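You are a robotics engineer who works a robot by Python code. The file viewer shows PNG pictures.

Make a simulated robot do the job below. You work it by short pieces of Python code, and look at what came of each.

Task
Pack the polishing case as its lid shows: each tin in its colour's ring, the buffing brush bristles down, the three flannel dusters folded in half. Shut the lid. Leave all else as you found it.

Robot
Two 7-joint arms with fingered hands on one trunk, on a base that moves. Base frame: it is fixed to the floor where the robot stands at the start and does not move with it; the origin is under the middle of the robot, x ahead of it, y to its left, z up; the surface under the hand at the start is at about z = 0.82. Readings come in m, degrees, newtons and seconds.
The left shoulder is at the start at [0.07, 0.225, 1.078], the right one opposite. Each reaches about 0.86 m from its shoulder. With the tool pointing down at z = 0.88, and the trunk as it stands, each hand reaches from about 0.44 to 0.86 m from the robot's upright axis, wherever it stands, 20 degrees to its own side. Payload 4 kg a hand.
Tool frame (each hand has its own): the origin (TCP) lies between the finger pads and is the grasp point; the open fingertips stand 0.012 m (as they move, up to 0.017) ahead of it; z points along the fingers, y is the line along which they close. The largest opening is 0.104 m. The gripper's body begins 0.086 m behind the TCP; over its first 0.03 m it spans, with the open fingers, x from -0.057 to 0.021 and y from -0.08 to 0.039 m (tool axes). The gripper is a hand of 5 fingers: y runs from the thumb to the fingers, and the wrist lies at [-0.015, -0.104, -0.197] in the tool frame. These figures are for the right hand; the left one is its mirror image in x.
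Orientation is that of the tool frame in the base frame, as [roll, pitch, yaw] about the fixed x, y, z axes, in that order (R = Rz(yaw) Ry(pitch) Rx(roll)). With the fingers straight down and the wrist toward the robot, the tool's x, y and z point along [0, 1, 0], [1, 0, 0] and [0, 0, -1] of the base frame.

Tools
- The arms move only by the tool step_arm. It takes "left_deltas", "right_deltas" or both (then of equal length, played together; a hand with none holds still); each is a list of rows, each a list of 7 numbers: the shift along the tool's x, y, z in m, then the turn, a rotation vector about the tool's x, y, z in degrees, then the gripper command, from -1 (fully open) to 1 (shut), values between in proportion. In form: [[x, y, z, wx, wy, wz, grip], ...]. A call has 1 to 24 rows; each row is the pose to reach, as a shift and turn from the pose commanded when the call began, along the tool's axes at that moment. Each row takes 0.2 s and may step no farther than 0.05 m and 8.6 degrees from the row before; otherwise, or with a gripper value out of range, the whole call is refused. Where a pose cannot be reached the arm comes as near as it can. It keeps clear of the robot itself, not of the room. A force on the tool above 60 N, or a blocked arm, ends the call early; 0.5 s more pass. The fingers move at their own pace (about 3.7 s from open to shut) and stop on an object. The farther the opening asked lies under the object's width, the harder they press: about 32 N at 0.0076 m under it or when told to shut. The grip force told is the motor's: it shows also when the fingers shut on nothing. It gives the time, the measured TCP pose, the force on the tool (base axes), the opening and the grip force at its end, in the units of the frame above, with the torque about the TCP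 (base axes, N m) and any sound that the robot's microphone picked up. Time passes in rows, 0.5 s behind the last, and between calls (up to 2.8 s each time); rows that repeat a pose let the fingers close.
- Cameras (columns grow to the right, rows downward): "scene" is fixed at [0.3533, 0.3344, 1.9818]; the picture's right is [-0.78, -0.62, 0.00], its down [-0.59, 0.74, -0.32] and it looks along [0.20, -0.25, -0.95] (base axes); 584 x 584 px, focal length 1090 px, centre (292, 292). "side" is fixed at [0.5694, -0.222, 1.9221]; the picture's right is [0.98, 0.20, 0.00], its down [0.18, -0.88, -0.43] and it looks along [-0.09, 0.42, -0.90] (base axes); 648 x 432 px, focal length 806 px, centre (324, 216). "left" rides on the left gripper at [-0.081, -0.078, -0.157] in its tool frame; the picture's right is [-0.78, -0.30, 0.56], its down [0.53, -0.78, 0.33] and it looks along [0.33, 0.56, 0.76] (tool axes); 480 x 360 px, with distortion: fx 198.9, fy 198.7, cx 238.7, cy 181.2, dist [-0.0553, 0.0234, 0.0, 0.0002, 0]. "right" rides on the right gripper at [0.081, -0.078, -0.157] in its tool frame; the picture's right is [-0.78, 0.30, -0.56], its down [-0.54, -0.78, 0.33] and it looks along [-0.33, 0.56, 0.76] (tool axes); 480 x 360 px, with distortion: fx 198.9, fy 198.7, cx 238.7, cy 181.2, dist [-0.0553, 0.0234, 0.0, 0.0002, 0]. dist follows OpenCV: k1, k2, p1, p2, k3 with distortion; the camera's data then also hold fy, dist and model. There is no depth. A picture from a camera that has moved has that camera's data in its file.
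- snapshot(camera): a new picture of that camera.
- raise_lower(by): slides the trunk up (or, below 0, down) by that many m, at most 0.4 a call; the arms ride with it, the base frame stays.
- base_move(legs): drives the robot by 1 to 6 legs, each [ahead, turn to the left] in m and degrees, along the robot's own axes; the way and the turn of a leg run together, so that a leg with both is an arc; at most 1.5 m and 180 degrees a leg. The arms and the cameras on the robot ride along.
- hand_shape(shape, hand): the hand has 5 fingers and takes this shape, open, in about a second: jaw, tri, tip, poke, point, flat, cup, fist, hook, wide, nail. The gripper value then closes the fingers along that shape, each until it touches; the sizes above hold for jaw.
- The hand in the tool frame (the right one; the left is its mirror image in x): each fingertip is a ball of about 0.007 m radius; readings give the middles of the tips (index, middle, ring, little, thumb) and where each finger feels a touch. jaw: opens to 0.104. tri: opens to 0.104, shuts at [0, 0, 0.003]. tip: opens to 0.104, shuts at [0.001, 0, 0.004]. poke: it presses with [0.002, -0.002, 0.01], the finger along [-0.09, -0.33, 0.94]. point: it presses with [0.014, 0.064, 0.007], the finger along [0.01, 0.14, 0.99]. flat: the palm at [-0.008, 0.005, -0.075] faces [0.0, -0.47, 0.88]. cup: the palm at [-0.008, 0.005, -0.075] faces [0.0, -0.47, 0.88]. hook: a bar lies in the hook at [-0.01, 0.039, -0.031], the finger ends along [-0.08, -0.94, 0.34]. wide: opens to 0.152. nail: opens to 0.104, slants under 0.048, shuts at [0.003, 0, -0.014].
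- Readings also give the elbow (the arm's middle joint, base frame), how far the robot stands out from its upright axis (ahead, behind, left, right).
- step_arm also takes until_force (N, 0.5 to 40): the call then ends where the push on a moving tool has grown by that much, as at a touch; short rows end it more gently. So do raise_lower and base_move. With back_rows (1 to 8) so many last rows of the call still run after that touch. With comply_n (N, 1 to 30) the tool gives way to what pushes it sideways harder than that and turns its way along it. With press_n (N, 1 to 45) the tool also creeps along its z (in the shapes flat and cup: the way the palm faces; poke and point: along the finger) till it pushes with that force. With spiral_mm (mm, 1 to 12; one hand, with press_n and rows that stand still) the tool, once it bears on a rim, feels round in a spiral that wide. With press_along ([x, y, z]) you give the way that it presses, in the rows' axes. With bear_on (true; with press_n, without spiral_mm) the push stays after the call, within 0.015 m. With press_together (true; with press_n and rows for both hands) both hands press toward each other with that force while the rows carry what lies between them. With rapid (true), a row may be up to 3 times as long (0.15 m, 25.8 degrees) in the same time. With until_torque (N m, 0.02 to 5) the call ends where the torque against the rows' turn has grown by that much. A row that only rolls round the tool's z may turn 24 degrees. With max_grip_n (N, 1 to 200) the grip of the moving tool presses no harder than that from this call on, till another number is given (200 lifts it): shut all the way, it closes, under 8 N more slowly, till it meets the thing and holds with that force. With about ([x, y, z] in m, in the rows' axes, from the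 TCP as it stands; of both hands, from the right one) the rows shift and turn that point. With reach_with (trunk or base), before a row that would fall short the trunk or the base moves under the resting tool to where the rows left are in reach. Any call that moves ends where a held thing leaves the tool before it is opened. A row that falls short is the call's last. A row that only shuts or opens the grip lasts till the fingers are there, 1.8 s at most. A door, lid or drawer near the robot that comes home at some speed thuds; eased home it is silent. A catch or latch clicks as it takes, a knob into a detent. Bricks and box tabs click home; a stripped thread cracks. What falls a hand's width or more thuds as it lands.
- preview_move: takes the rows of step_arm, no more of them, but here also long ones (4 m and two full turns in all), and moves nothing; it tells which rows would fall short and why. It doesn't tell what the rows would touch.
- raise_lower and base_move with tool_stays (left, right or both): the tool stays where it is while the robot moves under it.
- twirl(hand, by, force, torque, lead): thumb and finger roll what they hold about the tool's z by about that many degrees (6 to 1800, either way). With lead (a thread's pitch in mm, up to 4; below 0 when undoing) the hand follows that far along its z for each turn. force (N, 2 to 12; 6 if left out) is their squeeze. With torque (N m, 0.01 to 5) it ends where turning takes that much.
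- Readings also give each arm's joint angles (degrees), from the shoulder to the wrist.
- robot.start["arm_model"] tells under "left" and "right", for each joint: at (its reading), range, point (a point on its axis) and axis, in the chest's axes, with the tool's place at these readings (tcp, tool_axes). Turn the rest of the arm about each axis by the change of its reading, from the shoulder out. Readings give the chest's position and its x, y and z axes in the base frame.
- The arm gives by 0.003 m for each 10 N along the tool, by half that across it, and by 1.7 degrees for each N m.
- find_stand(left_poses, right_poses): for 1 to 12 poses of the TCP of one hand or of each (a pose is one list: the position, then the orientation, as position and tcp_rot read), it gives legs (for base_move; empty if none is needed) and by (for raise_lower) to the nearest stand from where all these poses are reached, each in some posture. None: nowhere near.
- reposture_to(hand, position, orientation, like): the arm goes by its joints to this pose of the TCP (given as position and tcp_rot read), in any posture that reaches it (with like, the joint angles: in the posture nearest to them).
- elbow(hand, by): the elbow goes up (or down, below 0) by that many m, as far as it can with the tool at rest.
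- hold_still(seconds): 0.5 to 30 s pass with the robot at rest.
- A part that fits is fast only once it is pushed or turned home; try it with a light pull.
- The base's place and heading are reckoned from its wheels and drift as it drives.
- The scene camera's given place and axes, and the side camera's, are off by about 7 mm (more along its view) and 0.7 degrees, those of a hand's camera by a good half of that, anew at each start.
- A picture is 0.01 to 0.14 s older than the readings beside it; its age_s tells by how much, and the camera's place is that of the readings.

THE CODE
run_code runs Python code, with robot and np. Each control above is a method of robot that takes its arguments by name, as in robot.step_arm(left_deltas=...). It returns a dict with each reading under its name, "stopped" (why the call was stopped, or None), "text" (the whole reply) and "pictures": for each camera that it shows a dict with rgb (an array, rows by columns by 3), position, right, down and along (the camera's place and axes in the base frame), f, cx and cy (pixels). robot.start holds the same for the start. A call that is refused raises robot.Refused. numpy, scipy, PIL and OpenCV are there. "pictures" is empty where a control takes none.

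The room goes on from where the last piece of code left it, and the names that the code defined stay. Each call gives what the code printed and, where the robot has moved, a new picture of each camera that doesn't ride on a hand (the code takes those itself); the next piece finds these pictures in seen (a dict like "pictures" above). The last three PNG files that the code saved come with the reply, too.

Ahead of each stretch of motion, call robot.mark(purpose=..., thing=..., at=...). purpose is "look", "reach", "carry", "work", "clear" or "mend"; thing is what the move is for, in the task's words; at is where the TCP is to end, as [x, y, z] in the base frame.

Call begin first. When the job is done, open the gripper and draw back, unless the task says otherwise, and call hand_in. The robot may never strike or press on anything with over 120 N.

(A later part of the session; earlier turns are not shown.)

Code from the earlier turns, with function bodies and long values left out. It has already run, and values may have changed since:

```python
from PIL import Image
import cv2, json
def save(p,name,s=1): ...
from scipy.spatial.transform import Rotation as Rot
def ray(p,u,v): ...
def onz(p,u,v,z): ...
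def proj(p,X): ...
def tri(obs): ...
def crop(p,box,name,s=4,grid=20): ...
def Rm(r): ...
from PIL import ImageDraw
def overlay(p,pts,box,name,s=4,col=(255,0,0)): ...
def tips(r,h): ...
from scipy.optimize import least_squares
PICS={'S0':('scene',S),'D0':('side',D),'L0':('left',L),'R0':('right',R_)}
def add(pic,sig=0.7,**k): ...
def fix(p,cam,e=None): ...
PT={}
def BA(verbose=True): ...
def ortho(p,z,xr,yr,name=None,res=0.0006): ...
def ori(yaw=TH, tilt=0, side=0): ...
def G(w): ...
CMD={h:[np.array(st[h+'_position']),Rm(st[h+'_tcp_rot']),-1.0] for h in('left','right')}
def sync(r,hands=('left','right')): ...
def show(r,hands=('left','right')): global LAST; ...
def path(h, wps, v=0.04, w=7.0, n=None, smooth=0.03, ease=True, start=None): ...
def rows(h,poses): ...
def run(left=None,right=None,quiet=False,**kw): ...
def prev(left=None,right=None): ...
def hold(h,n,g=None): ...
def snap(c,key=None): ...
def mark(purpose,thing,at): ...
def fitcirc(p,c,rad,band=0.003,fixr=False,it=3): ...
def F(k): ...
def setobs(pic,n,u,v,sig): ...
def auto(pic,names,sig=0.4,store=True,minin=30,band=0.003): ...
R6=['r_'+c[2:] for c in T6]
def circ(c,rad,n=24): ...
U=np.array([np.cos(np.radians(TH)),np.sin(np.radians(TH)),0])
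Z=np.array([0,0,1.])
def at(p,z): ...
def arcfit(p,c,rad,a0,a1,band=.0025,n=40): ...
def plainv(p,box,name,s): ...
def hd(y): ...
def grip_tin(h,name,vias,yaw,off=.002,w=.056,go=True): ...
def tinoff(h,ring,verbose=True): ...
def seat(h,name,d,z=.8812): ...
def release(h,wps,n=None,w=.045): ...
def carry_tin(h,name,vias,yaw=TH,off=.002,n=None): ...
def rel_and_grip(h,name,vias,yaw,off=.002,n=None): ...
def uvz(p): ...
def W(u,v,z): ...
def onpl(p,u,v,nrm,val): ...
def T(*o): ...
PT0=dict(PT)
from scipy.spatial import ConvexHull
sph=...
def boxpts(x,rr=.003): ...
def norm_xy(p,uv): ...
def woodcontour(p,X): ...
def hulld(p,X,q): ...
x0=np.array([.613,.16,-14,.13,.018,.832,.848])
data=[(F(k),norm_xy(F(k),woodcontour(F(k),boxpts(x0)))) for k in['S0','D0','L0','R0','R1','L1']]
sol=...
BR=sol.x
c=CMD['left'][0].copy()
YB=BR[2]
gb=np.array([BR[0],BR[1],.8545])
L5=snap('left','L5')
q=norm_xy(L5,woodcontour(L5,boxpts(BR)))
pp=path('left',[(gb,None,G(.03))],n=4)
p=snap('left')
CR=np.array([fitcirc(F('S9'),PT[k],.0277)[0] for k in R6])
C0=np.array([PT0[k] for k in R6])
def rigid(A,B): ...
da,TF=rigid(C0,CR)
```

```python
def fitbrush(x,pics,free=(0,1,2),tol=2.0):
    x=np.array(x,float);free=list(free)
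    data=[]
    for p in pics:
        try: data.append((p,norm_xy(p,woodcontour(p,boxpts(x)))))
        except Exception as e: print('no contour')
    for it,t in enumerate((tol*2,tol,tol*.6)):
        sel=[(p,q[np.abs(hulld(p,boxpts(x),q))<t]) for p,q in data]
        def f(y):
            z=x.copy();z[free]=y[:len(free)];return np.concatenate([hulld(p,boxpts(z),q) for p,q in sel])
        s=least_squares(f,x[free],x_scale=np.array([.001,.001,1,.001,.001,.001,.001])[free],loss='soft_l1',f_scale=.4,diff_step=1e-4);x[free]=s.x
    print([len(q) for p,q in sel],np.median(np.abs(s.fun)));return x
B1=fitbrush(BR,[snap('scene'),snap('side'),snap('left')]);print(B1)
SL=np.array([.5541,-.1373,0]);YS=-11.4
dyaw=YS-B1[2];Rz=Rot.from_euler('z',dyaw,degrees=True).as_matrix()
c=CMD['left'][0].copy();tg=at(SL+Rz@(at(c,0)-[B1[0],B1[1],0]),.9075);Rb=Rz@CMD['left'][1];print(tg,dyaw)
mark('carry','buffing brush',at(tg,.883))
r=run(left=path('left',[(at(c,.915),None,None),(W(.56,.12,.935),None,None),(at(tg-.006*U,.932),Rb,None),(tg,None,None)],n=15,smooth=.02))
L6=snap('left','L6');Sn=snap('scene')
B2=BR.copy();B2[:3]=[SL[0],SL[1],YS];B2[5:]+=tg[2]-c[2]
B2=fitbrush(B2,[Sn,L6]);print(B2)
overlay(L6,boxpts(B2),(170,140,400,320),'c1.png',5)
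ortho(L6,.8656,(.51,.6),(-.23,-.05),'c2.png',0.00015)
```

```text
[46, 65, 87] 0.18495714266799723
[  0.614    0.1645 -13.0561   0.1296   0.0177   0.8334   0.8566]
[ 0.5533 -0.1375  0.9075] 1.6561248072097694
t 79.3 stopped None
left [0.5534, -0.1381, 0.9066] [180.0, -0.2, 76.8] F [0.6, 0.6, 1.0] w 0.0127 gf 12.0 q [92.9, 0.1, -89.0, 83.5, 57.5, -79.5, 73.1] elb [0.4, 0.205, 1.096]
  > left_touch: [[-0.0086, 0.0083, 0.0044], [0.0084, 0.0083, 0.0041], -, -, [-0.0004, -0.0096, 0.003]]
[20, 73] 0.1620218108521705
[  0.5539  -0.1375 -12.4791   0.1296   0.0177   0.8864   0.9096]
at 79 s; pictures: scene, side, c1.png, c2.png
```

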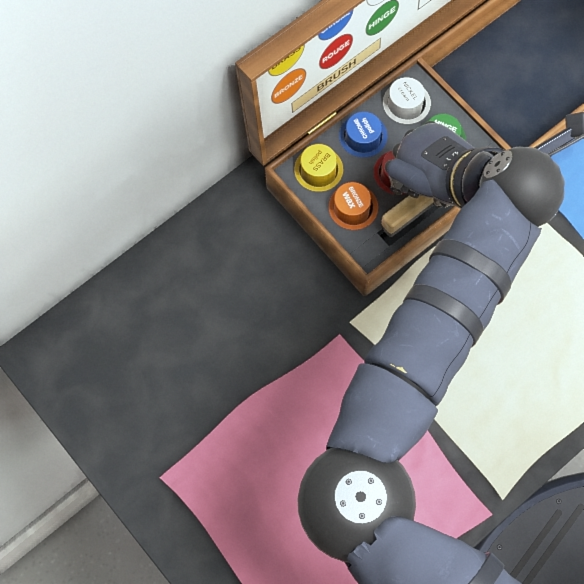

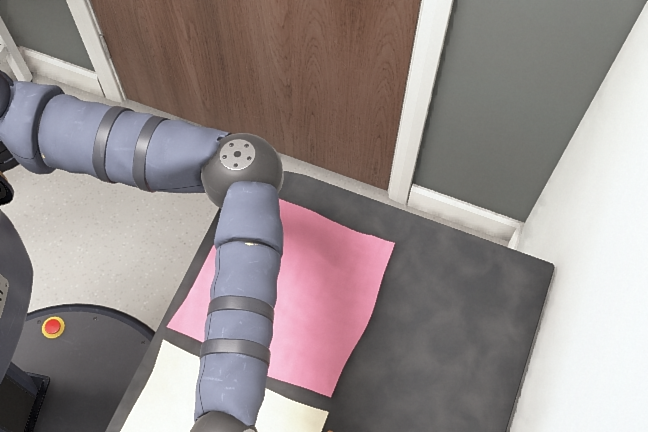

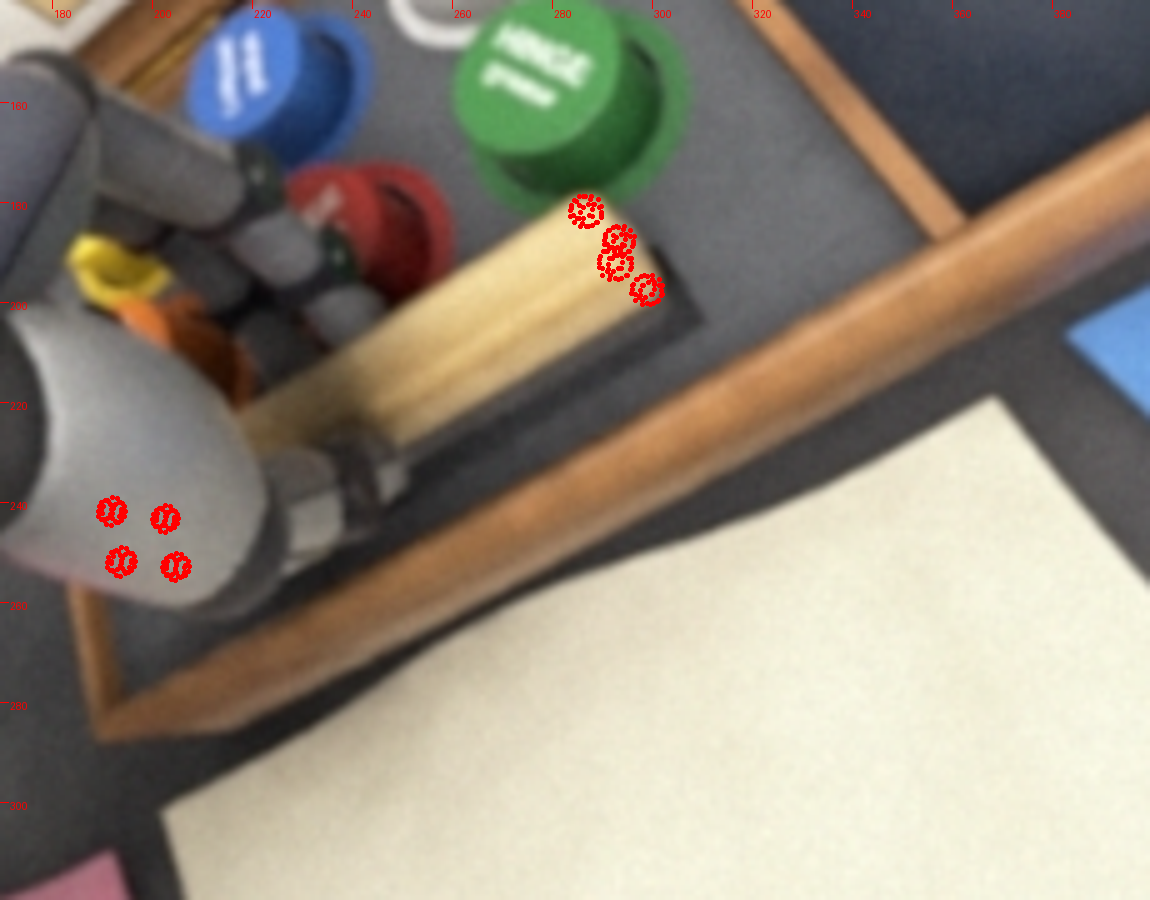

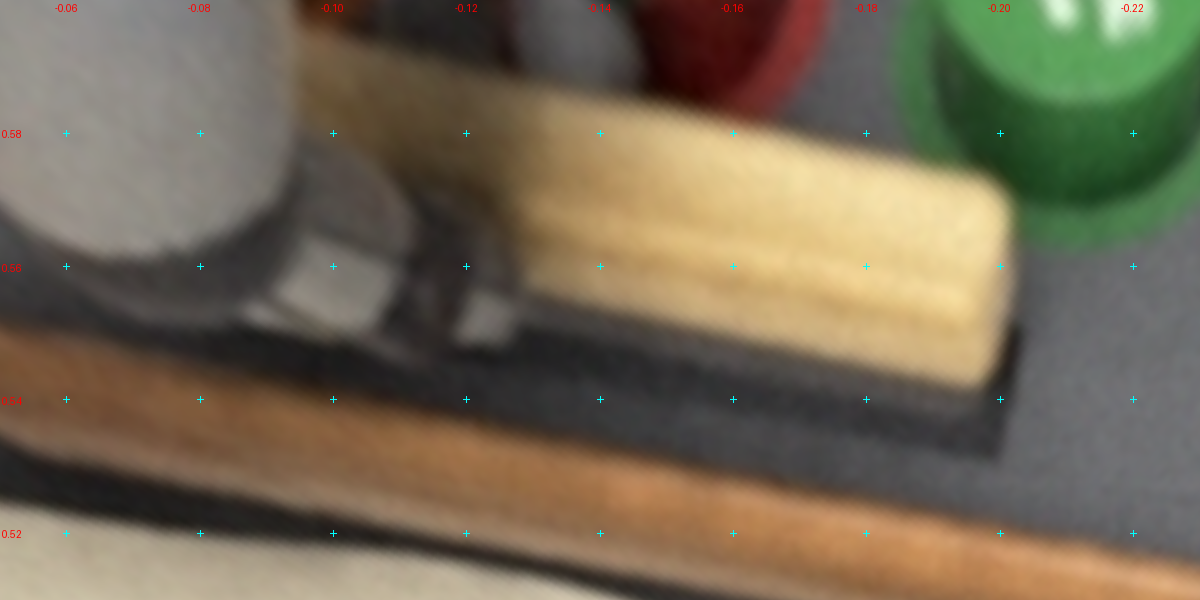

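```python
c=CMD['left'][0]+[.0002,.0006,0];Rb=Rot.from_euler('z',.9,degrees=True).as_matrix()@CMD['left'][1]
mark('carry','buffing brush',at(c,.883))
r=run(left=path('left',[(at(c,.902),Rb,None),(at(c,.8828),None,None)],n=7,smooth=.002,ease=False),until_force=7)
L6=snap('left');Sn=snap('scene')
plainv(L6,(190,140,360,290),'c1.png',6);plainv(Sn,(360,170,470,270),'c2.png',9)
```

```text
off target {'left': array([-0.0001, -0.0005,  0.0088])}
t 81.3 stopped stopped in row 7 (left hand): the force on the tool changed by as much as was asked; the commanded pose now lies on the row's line, as far along as the tool got
left [0.5534, -0.1374, 0.8916] [179.6, -0.1, 77.6] F [0.4, 0.7, 2.7] w 0.0134 gf 11.9 q [91.3, 0.1, -89.8, 83.8, 55.4, -79.2, 74.7] elb [0.4, 0.206, 1.086]
  > left_touch: [[-0.0076, 0.0086, 0.0037], [0.0088, 0.0091, 0.0032], -, -, [0.0008, -0.0083, 0.0027]]
at 81 s; pictures: scene, side, c1.png, c2.png
```

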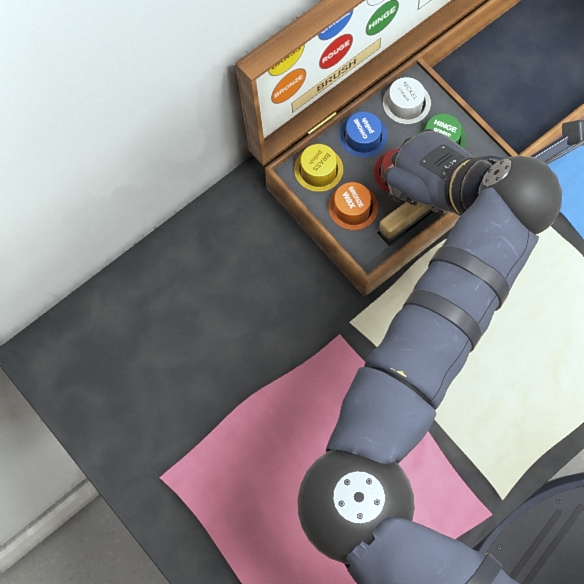

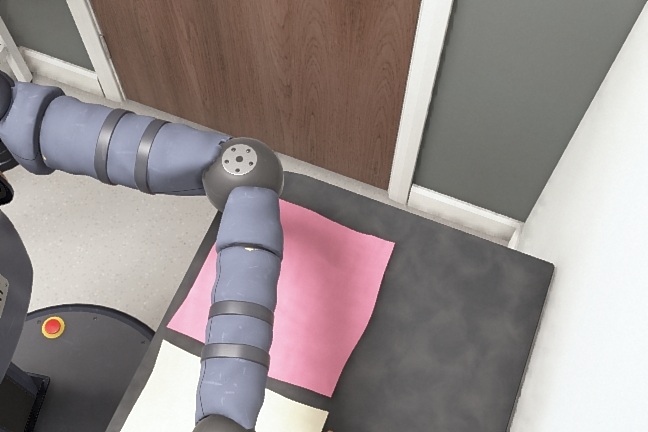

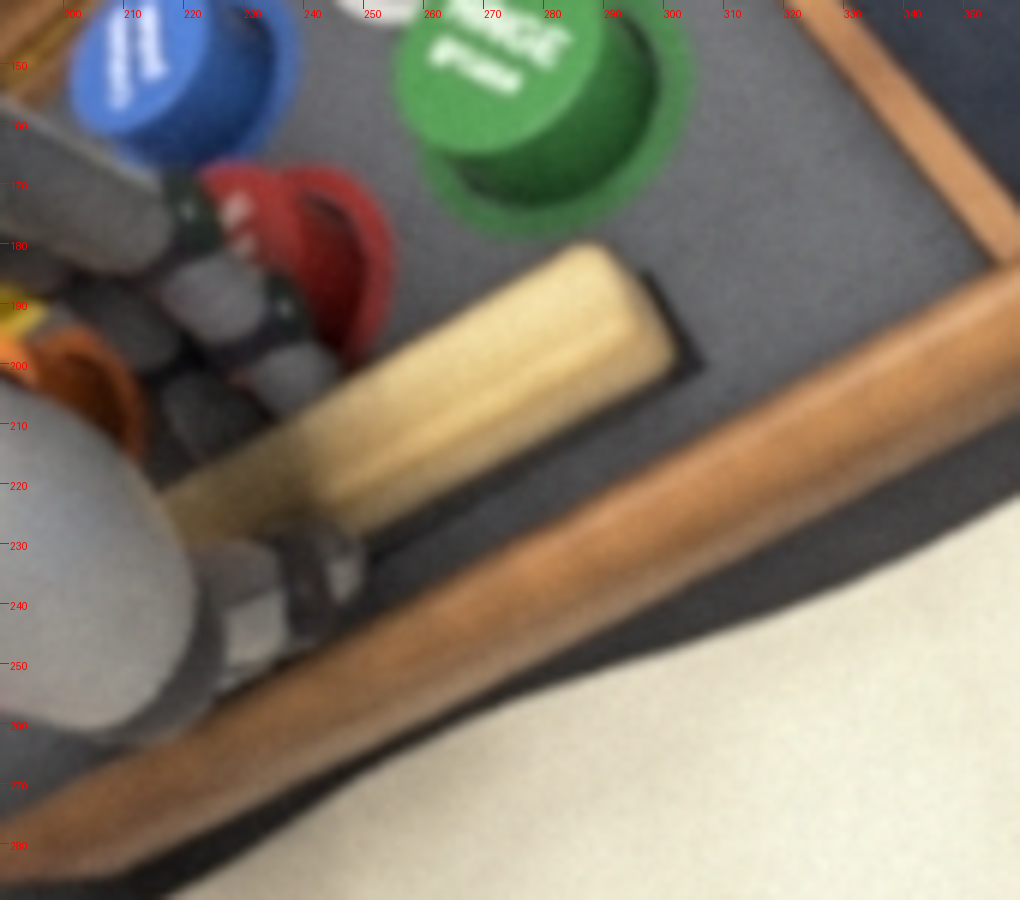

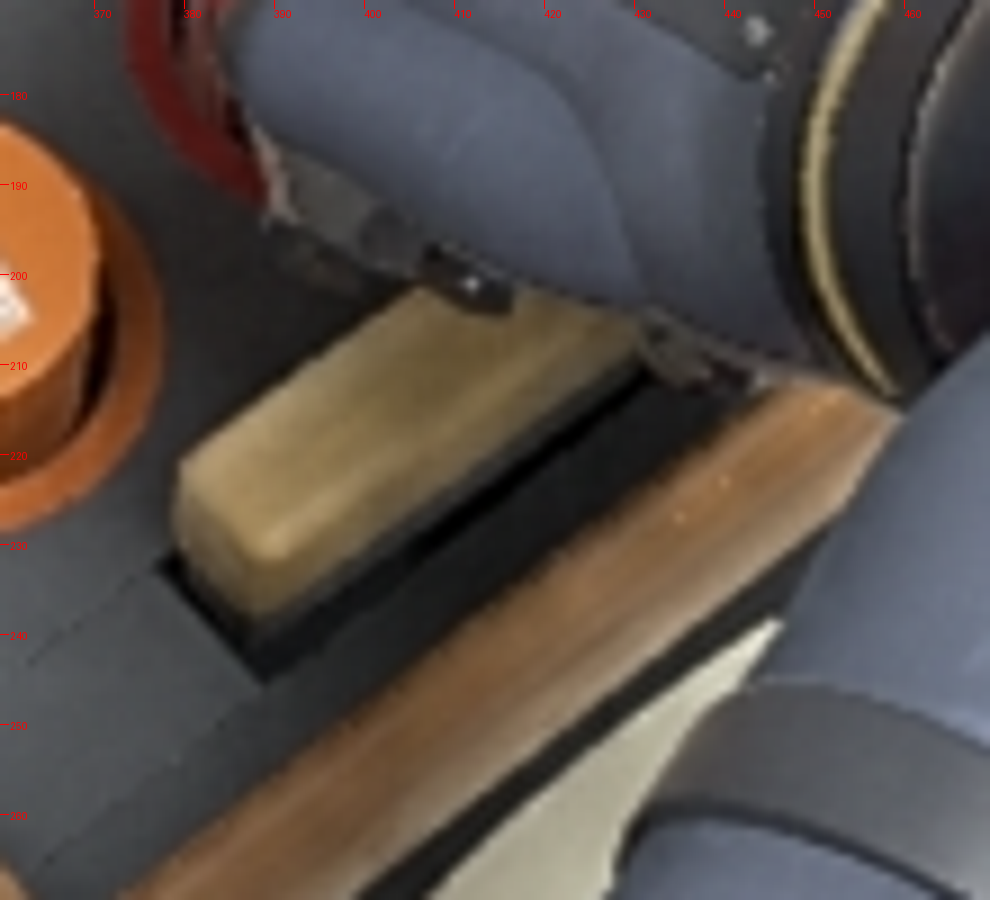

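```python
print(r['text'])
tcp=np.array(r['left_position']);Rt=Rm(r['left_tcp_rot'])
for nm,u,v in[('PIP',221,175),('DIP',237,190),('tip',238,202),('mid',223,209)]:
    for x in(-.008,-.012,-.016): 
        X=onpl(L6,u,v,Rt[:,0],tcp@Rt[:,0]+x);print(nm,x,Rt.T@(X-tcp),uvz(X))
def boxpts2(x):
    X=boxpts([0,0,0,BR[3],BR[4],-.0232,0])
    return X@Rot.from_euler('yxz',[x[4],x[5],x[3]],degrees=True).as_matrix().T+x[:3]
x=np.array([SL[0],SL[1],.8941,YS,0,0])
data=[(p,norm_xy(p,woodcontour(p,boxpts2(x)))) for p in(L6,)]
im=Sn['rgb'].astype(float)
ptsS=np.array([[379.5,221],[378.5,225],[379.5,230],[383.5,235],[387,238],[391,237.5],[400,230.5],[415,219.5],[428,209.8],[385,216.3],[395,209],[404,202.5]])
data.append((Sn,norm_xy(Sn,ptsS)))
for t in(4,2,1.2):
    sel=[(p,q[np.abs(hulld(p,boxpts2(x),q))<t]) for p,q in data]
    s=least_squares(lambda y:np.concatenate([hulld(p,boxpts2(y),q)*w for (p,q),w in zip(sel,(1,2))]),x,x_scale=[.001,.001,.001,1,1,1],loss='soft_l1',f_scale=.4);x=s.x
print(x,[len(q) for p,q in sel],np.median(np.abs(s.fun)))
```

```text
clock: 81.3
left_position: [0.5534, -0.1374, 0.8916]
left_tcp_rot: [179.6, -0.1, 77.6]
left_wrist_force: [0.4, 0.7, 2.7]
left_torque: [-0.13, -0.06, -0.22]
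left_gripper_width: 0.0134
left_grasp_force: 11.9
left_shape: tri
left_fingertips: [[-0.009, 0.0122, 0.0041], [0.0089, 0.0137, 0.0029], [0.0257, -0.004, -0.066], [0.0367, -0.0061, -0.0716], [0.0012, -0.0149, 0.0032]]
left_touch: [[-0.0076, 0.0086, 0.0037], [0.0088, 0.0091, 0.0032], -, -, [0.0008, -0.0083, 0.0027]]
left_joint angles: [91.3, 0.1, -89.8, 83.8, 55.4, -79.2, 74.7]
left_elbow: [0.4, 0.206, 1.086]
right_position: [0.4715, -0.4212, 0.9995]
right_tcp_rot: [-179.6, 0.0, 79.5]
right_wrist_force: [-1.5, -0.3, -0.4]
right_torque: [0.23, -0.49, 0.24]
right_gripper_width: 0.0559
right_grasp_force: 0.0
right_shape: tri
right_fingertips: [[0.0091, 0.0349, 0.0043], [-0.009, 0.0342, 0.0037], [-0.0251, -0.006, -0.0563], [-0.0359, -0.0069, -0.0617], [-0.0001, -0.0356, 0.0031]]
right_joint angles: [95.6, 86.1, -73.1, 115.9, -103.2, 81.9, -140.4]
right_elbow: [0.111, -0.553, 1.088]
left joints allow a turn about the tool's z of: [120.0, -60.0]
trunk travel left (down, up): [-0.574, 0.366]
robot x, y, heading: [-0.0001, 0.0017, 0.0]
stands out: [0.61, 0.27, 0.31, 0.62]
chest position: [-0.0005, 0.0, 1.0782]
chest axes: [[1.0, 0.0, 0.0004], [0.0, 1.0, 0.0], [-0.0004, 0.0, 1.0]]
stopped in row 7 (left hand): the force on the tool changed by as much as was asked; the commanded pose now lies on the row's line, as far along as the tool got
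PIP -0.008 [-0.008   0.0447 -0.017 ] [ 0.6137 -0.0405  0.9089]
PIP -0.012 [-0.012   0.0385 -0.0243] [ 0.6073 -0.0444  0.9161]
PIP -0.016 [-0.016   0.0322 -0.0316] [ 0.6009 -0.0482  0.9233]
DIP -0.008 [-0.008   0.0345  0.0071] [ 0.6037 -0.0402  0.8847]
DIP -0.012 [-0.012   0.0288 -0.0014] [ 0.5978 -0.0441  0.8932]
DIP -0.016 [-0.016   0.023  -0.0099] [ 0.5918 -0.0479  0.9016]
tip -0.008 [-0.008   0.0165 -0.0003] [ 0.5856 -0.0397  0.892 ]
tip -0.012 [-0.012   0.0117 -0.0084] [ 0.5807 -0.0436  0.9001]
tip -0.016 [-0.016   0.0069 -0.0165] [ 0.5757 -0.0475  0.9082]
mid -0.008 [-0.008  -0.0002 -0.0319] [ 0.5687 -0.0393  0.9235]
mid -0.012 [-0.012  -0.0042 -0.0384] [ 0.5646 -0.0432  0.93  ]
mid -0.016 [-0.016  -0.0081 -0.0449] [ 0.5604 -0.0471  0.9364]
[  0.5555  -0.137    0.8932 -12.0671  -2.7096   5.3468] [68, 12] 0.25361075025573854
at 81 s; pictures: none, as the robot has not moved
```

```python
def edges(x,z0=-.0366,z1=0,Ln=.1296,Wd=.0177):
    P=[]
    for z in(z0,z1):
        for t in np.linspace(-1,1,40): P+=[[Wd/2,t*Ln/2,z],[-Wd/2,t*Ln/2,z]]
        for t in np.linspace(-1,1,7): P+=[[t*Wd/2,Ln/2,z],[t*Wd/2,-Ln/2,z]]
    return np.array(P)@Rot.from_euler('yxz',[x[4],x[5],x[3]],degrees=True).as_matrix().T+x[:3]
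xl=np.array([.5541,-.1373,.8941,-11.4,0,0])
ims=[]
for xx in(xl,x):
    overlay(Sn,edges(xx,-.0232),(370,195,435,255),'t.png',9);a=Image.open('t.png').copy()
    overlay(L6,edges(xx,-.0232),(225,170,315,245),'t.png',7);b=Image.open('t.png').copy()
    ims.append((a,b))
im=Image.new('RGB',(1220,1080))
for i,(a,b) in enumerate(ims): im.paste(a,(0,540*i));im.paste(b,(590,540*i))
im.save('c1.png')
g=Sn['rgb'][215:255,368:412].astype(float);Image.fromarray((255*(g/255)**.45).astype(np.uint8)).resize((880,800),Image.BICUBIC).save('c2.png')
```

```text
at 81 s; pictures: t.png, c1.png, c2.png
```

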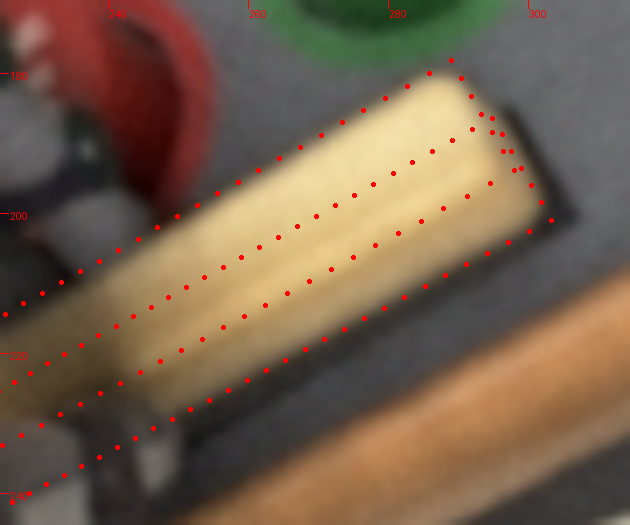

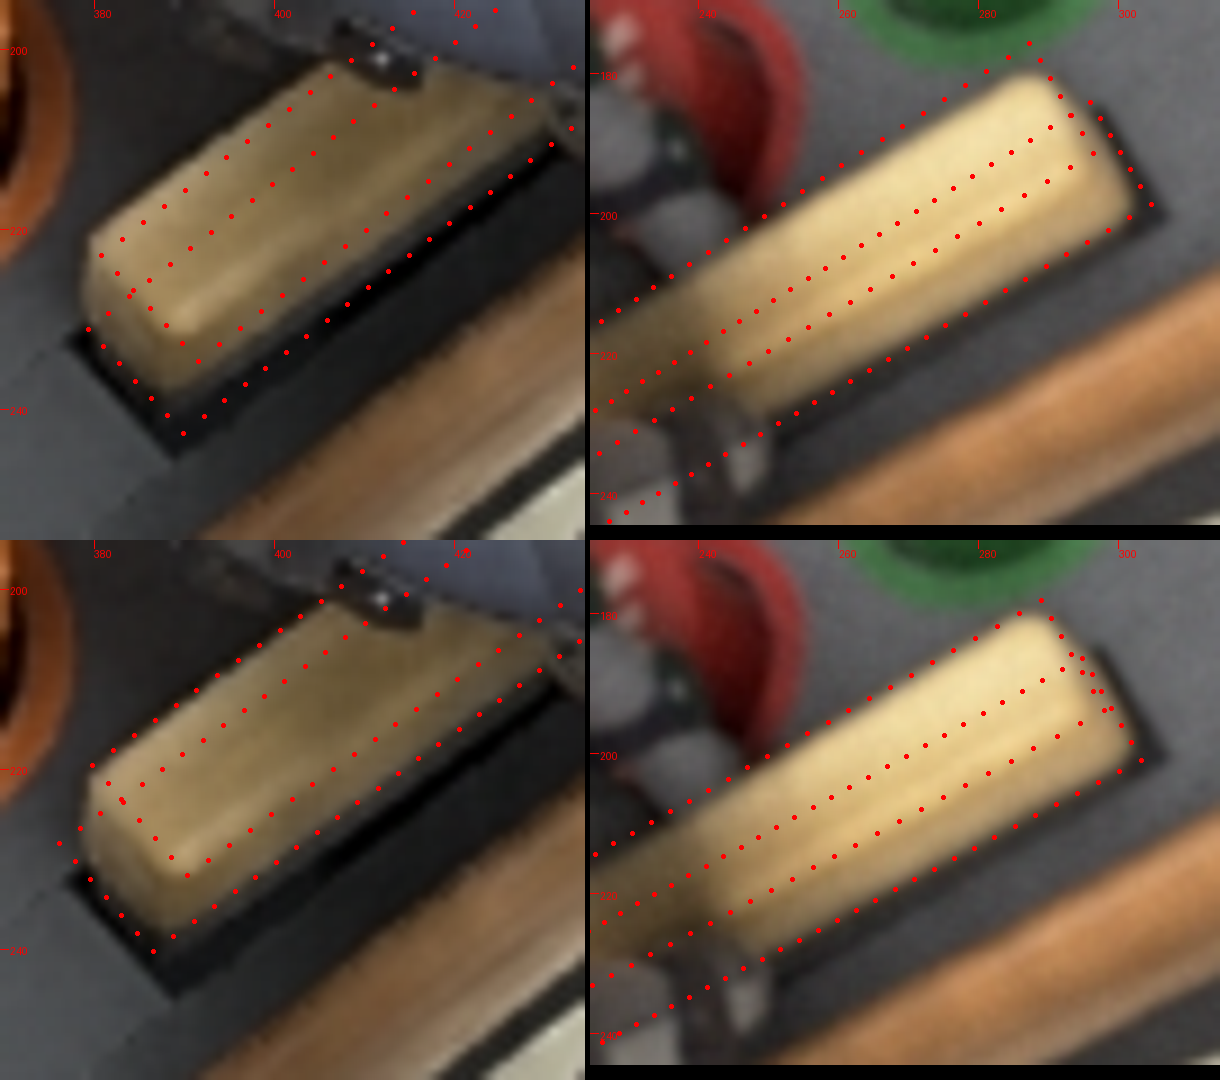

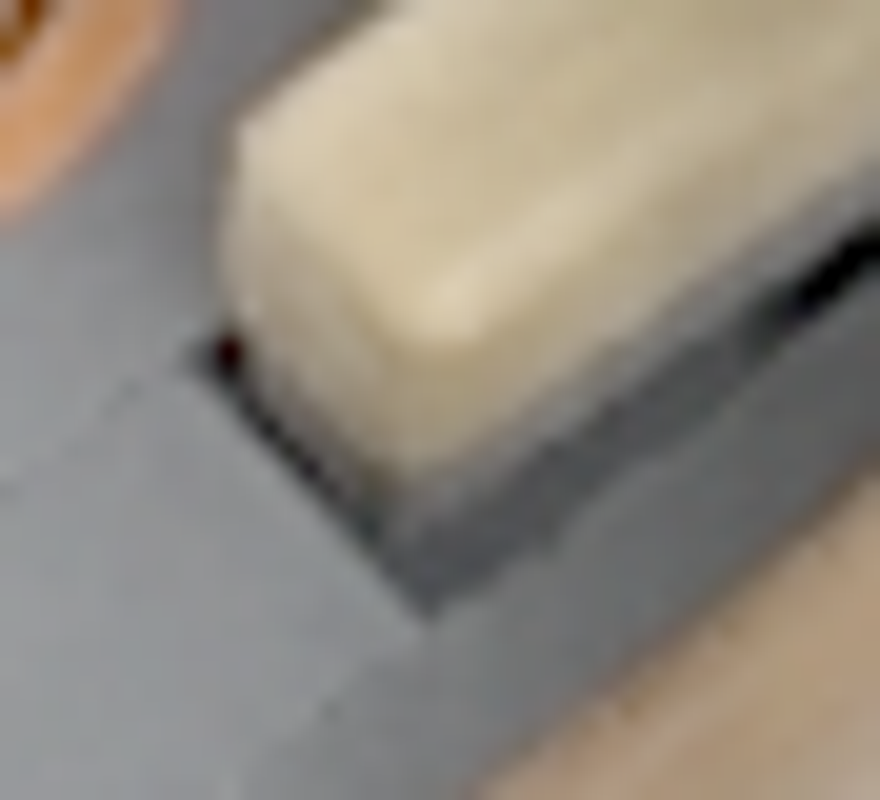

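```python
def fitb6(x,pics):
    x=np.array(x,float);data=[]
    for p,w in pics:
        uv=proj(p,boxpts2(x));m=np.zeros(p['rgb'].shape[:2],np.uint8)
        cv2.fillConvexPoly(m,cv2.convexHull(uv.astype(np.int32)),1);m=cv2.dilate(m,np.ones((9,9),np.uint8))
        s=4;im=cv2.resize(p['rgb'],None,fx=s,fy=s,interpolation=cv2.INTER_CUBIC).astype(float);m=cv2.resize(m,None,fx=s,fy=s,interpolation=cv2.INTER_NEAREST)
        k=((im[...,0]>(75 if p['f']>500 else 110))&(im[...,1]>im[...,2]+4)&(m>0)).astype(np.uint8)
        cs,_=cv2.findContours(k,cv2.RETR_EXTERNAL,cv2.CHAIN_APPROX_NONE);c=(np.vstack([c[::6,0] for c in cs if len(c)>60])+.5)/s
        data.append((p,norm_xy(p,c),w))
    for t in(4,2,1.2):
        sel=[(p,q[np.abs(hulld(p,boxpts2(x),q))<t],w) for p,q,w in data]
        s=least_squares(lambda y:np.concatenate([hulld(p,boxpts2(y),q)*w for p,q,w in sel]),x,x_scale=[.001,.001,.001,1,1,1],loss='soft_l1',f_scale=.4);x=s.x
    print(x,[len(q) for p,q,w in sel],np.median(np.abs(s.fun)),'sd',.3*np.sqrt(np.diag(np.linalg.inv(s.jac.T@s.jac))));return x
print('check');fitb6(x,[(L6,1),(Sn,1)])
Rc=Rot.from_euler('yxz',[0,0,-11.4],degrees=True).as_matrix()@Rot.from_euler('yxz',[-2.0,2.5,-12.07],degrees=True).as_matrix().T
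c,R,_=CMD['left'];c2=c-.0013*U+.004*Z
mark('mend','buffing brush',c2)
CMD['left'][2]=G(.008)
r=run(left=path('left',[(c+.003*Z,None,None),(c2,Rc@R,None)],n=3,ease=False,smooth=.001))
L6=snap('left');Sn=snap('scene')
x=fitb6([.5541,-.1373,.897,-11.4,0,1.5],[(L6,1),(Sn,1)])
overlay(Sn,edges(x,-.0232),(370,195,435,255),'t.png',9);a=Image.open('t.png').copy()
overlay(L6,edges(x,-.0232),(225,170,315,245),'t.png',7);b=Image.open('t.png').copy()
im=Image.new('RGB',(1220,540));im.paste(a,(0,0));im.paste(b,(590,0));im.save('t.png')
```

```text
check
[  0.5537  -0.137    0.8968 -13.0907  -1.8011   2.8016] [94, 79] 0.3062102678562013 sd [0.0002 0.0001 0.0003 0.1662 0.3651 0.3875]
t 82.4 stopped None
left [0.5524, -0.1367, 0.8945] [-178.2, 2.4, 78.4] F [1.4, -0.3, 1.2] w 0.0134 gf 12.4 q [90.7, 1.0, -88.1, 83.5, 57.5, -78.9, 74.4] elb [0.4, 0.211, 1.0831]
  > left_touch: [[-0.0077, 0.0093, 0.0044], [0.009, 0.0089, 0.0039], -, -, [-0.0004, -0.0095, 0.0027]]
[  0.5536  -0.1366   0.8991 -12.9318   3.5673  -1.1196] [106, 89] 0.318485357042519 sd [0.0001 0.0001 0.0002 0.0963 0.3468 0.24  ]
at 82 s; pictures: scene, side, t.png
```

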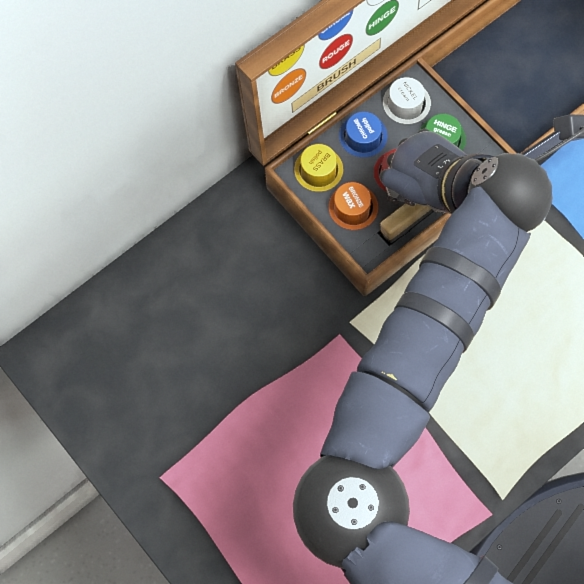

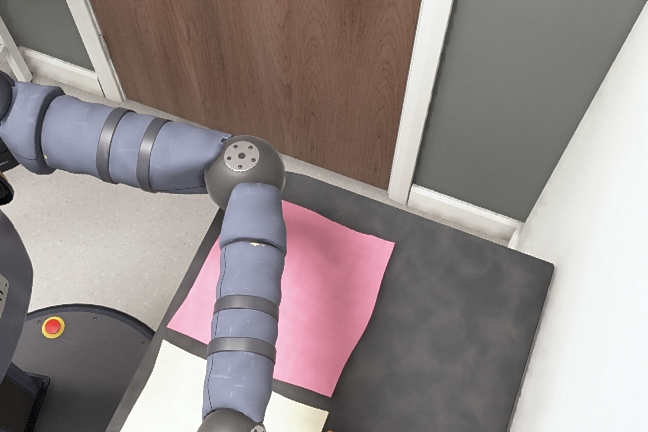

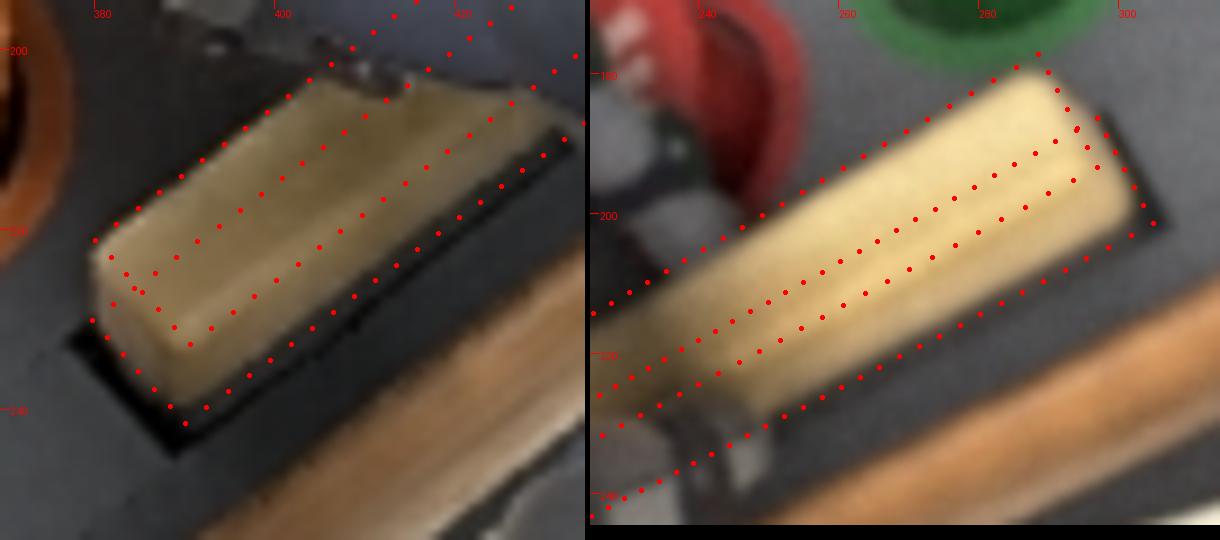

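```python
c,R,_=CMD['left']
Rc=Rot.from_euler('yxz',[0,0,-11.4],degrees=True).as_matrix()@Rot.from_euler('yxz',[1.2,-.7,-12.1],degrees=True).as_matrix().T
mark('carry','buffing brush',at(c,.883))
r=run(left=path('left',[(at(c,.893),Rc@R,None),(at(c,.8825),None,None)],n=6,ease=False,smooth=.001),until_force=7)
L6=snap('left');Sn=snap('scene')
x=fitb6([.5541,-.1373,r['left_position'][2]+.003,-11.4,0,0],[(L6,1),(Sn,1)])
plainv(Sn,(370,195,435,255),'t.png',9);a=Image.open('t.png').copy()
plainv(L6,(225,170,315,245),'t.png',7);b=Image.open('t.png').copy()
im=Image.new('RGB',(1220,540));im.paste(a,(0,0));im.paste(b,(590,0));im.save('t.png')
```

```text
t 83.9 stopped None
left [0.5515, -0.1365, 0.8852] [-179.6, 2.0, 78.8] F [-0.8, 1.9, 6.2] w 0.0137 gf 12.0 q [89.9, 0.9, -89.2, 84.3, 55.1, -78.6, 76.2] elb [0.4, 0.21, 1.078]
  > left_touch: [[-0.0085, 0.0081, 0.004], [0.0081, 0.0071, 0.0031], -, -, [0.0008, -0.0101, 0.0029]]
[  0.5507  -0.1367   0.8912 -10.7071  -2.6089   0.4153] [101, 79] 0.3212187450274584 sd [0.0001 0.0001 0.0002 0.1267 0.3671 0.2934]
at 84 s; pictures: scene, side, t.png
```

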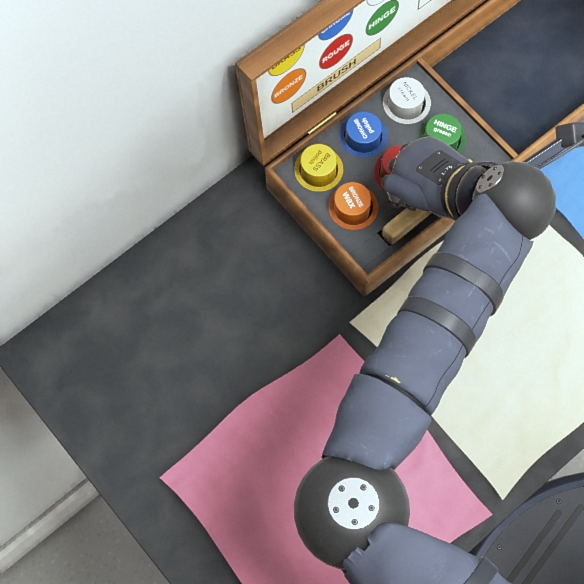

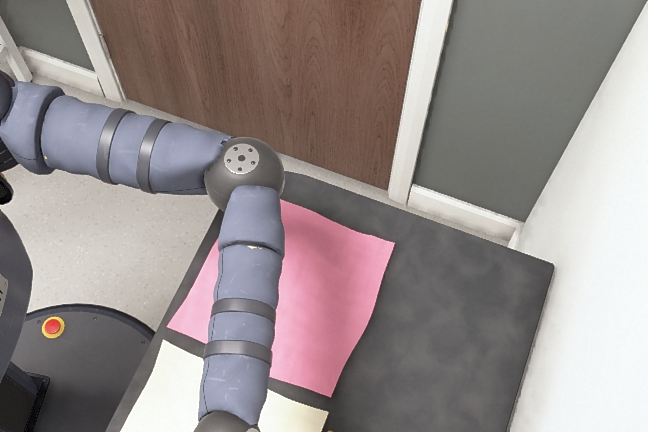

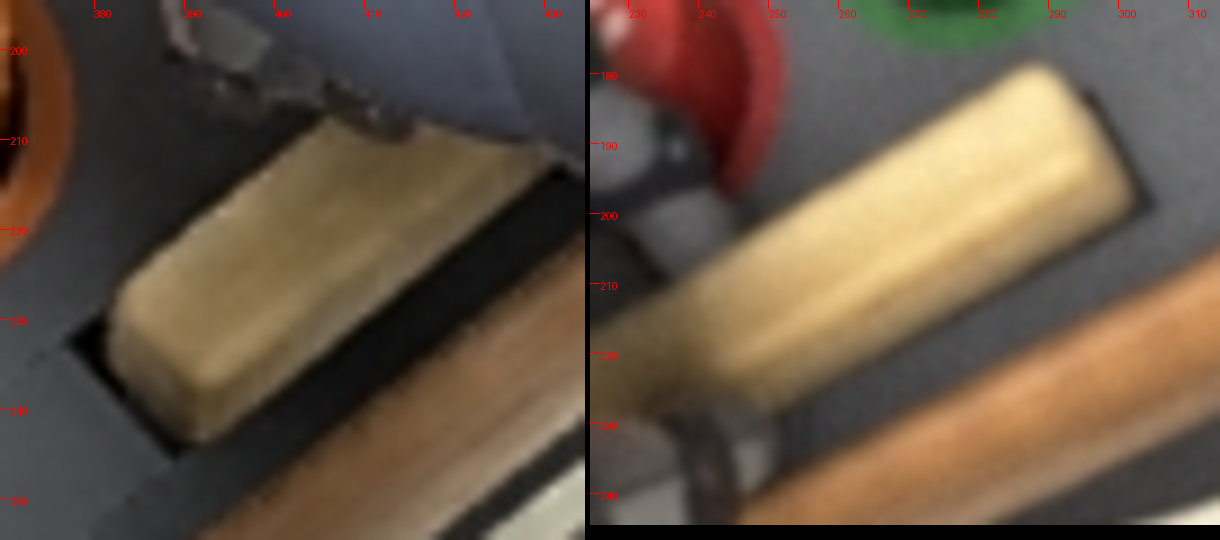

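```python
c,R,g_=CMD['left'];c1=at(c+.0016*U,.8838);R1=Rot.from_euler('z',-.5,degrees=True).as_matrix()@R
mark('clear','buffing brush',at(c1,.93))
pp=[(c1,R1,g_),(c1+.001*Z,R1,G(.021)),(c1+.003*Z,R1,G(.021))]
pp+=path('left',[(at(c1,.905),None,None),(at(c1-.03*U,.94),ori(),G(.035))],start=pp[-1],n=5,smooth=.01)
r=run(left=pp)
L7=snap('left','L7');Sn=snap('scene');Rn=snap('right')
x=fitb6([.5541,-.1373,.886,-11.4,0,0],[(L7,1),(Sn,1)])
plainv(Sn,(360,150,490,265),'c1.png',7);plainv(L7,(180,110,360,260),'c2.png',6)
```

```text
t 85.9 stopped None
left [0.5247, -0.131, 0.9391] [-179.4, 0.3, 79.3] F [1.1, -0.3, 1.8] w 0.0353 gf 0.1 q [95.8, 1.2, -85.9, 89.3, 60.2, -86.0, 77.8] elb [0.399, 0.212, 1.112]
[  0.5503  -0.1359   0.891  -13.1683  -3.7386  -3.8026] [106, 71] 0.29013023673049787 sd [0.0001 0.0002 0.0003 0.1216 0.3854 0.3001]
at 86 s; pictures: scene, side, c1.png, c2.png
```

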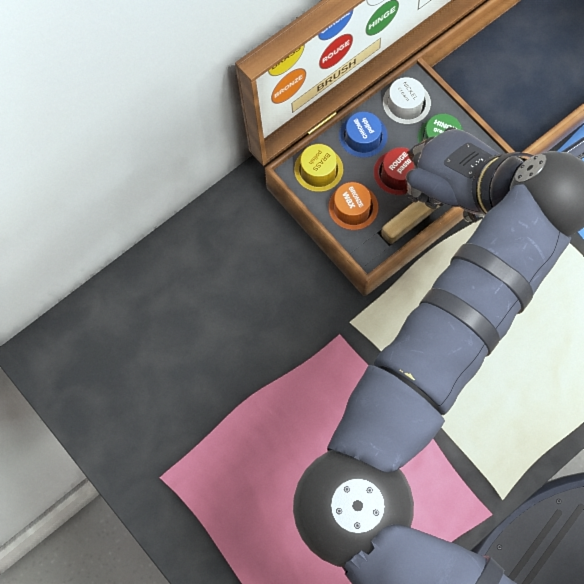

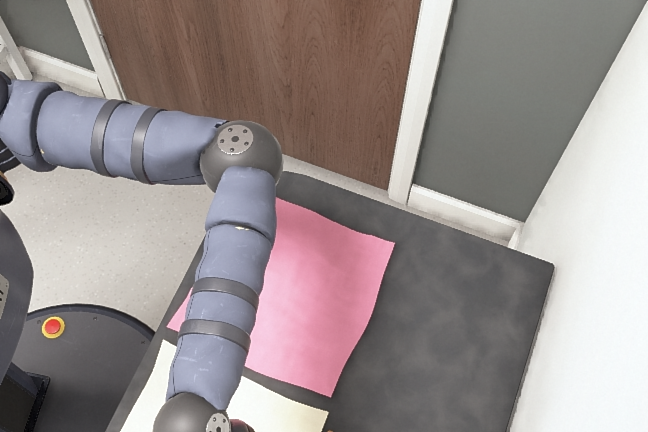

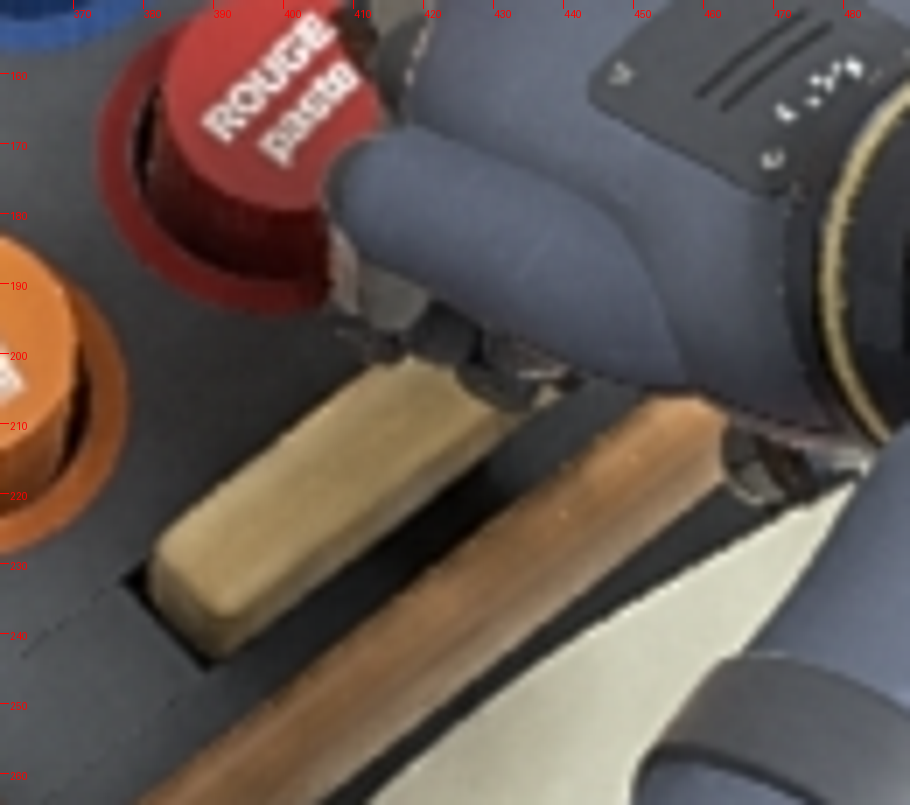

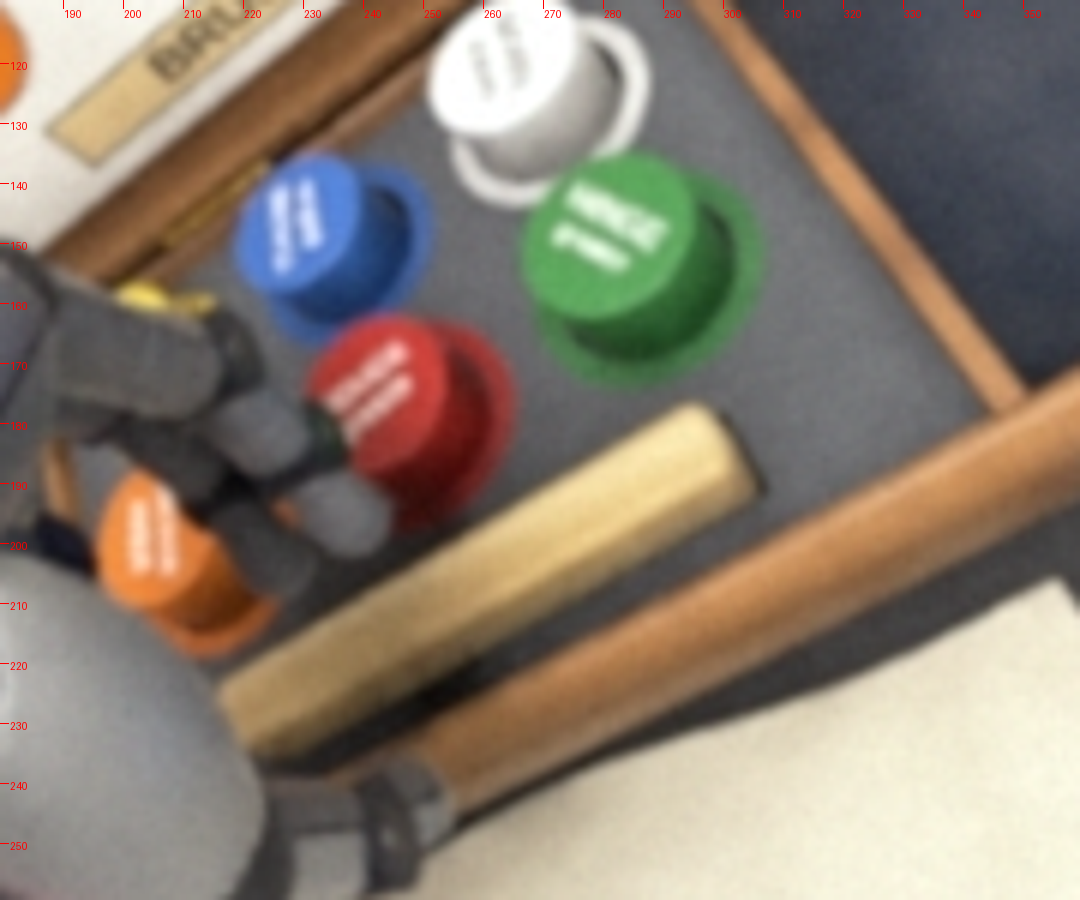

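```python
xs=np.array([.5538,-.1373,.8862,-11.4,0,0])
def hullpts(p,X):
    uv=proj(p,X);h=uv[ConvexHull(uv).vertices];out=[]
    for a,b in zip(h,np.roll(h,-1,0)):
        n=max(1,int(np.linalg.norm(a-b)/2.5));out+=[a+(b-a)*t/n for t in range(n)]
    return np.array(out)
def ov2(p,uv,box,name,s):
    crop(p,box,name,s,grid=10);im=Image.open(name);d=ImageDraw.Draw(im)
    for u,v in uv:
        x=(u-box[0])*s;y=(v-box[1])*s;d.ellipse([x-1.5,y-1.5,x+1.5,y+1.5],fill=(255,0,0))
    im.save(name)
ov2(Sn,hullpts(Sn,boxpts2(xs)),(370,195,440,255),'c1.png',10)
ov2(L7,hullpts(L7,boxpts2(xs)),(205,165,315,245),'c2.png',9)
save(Rn,'c3.png',2)
```

```text
at 86 s; pictures: c1.png, c2.png, c3.png
```

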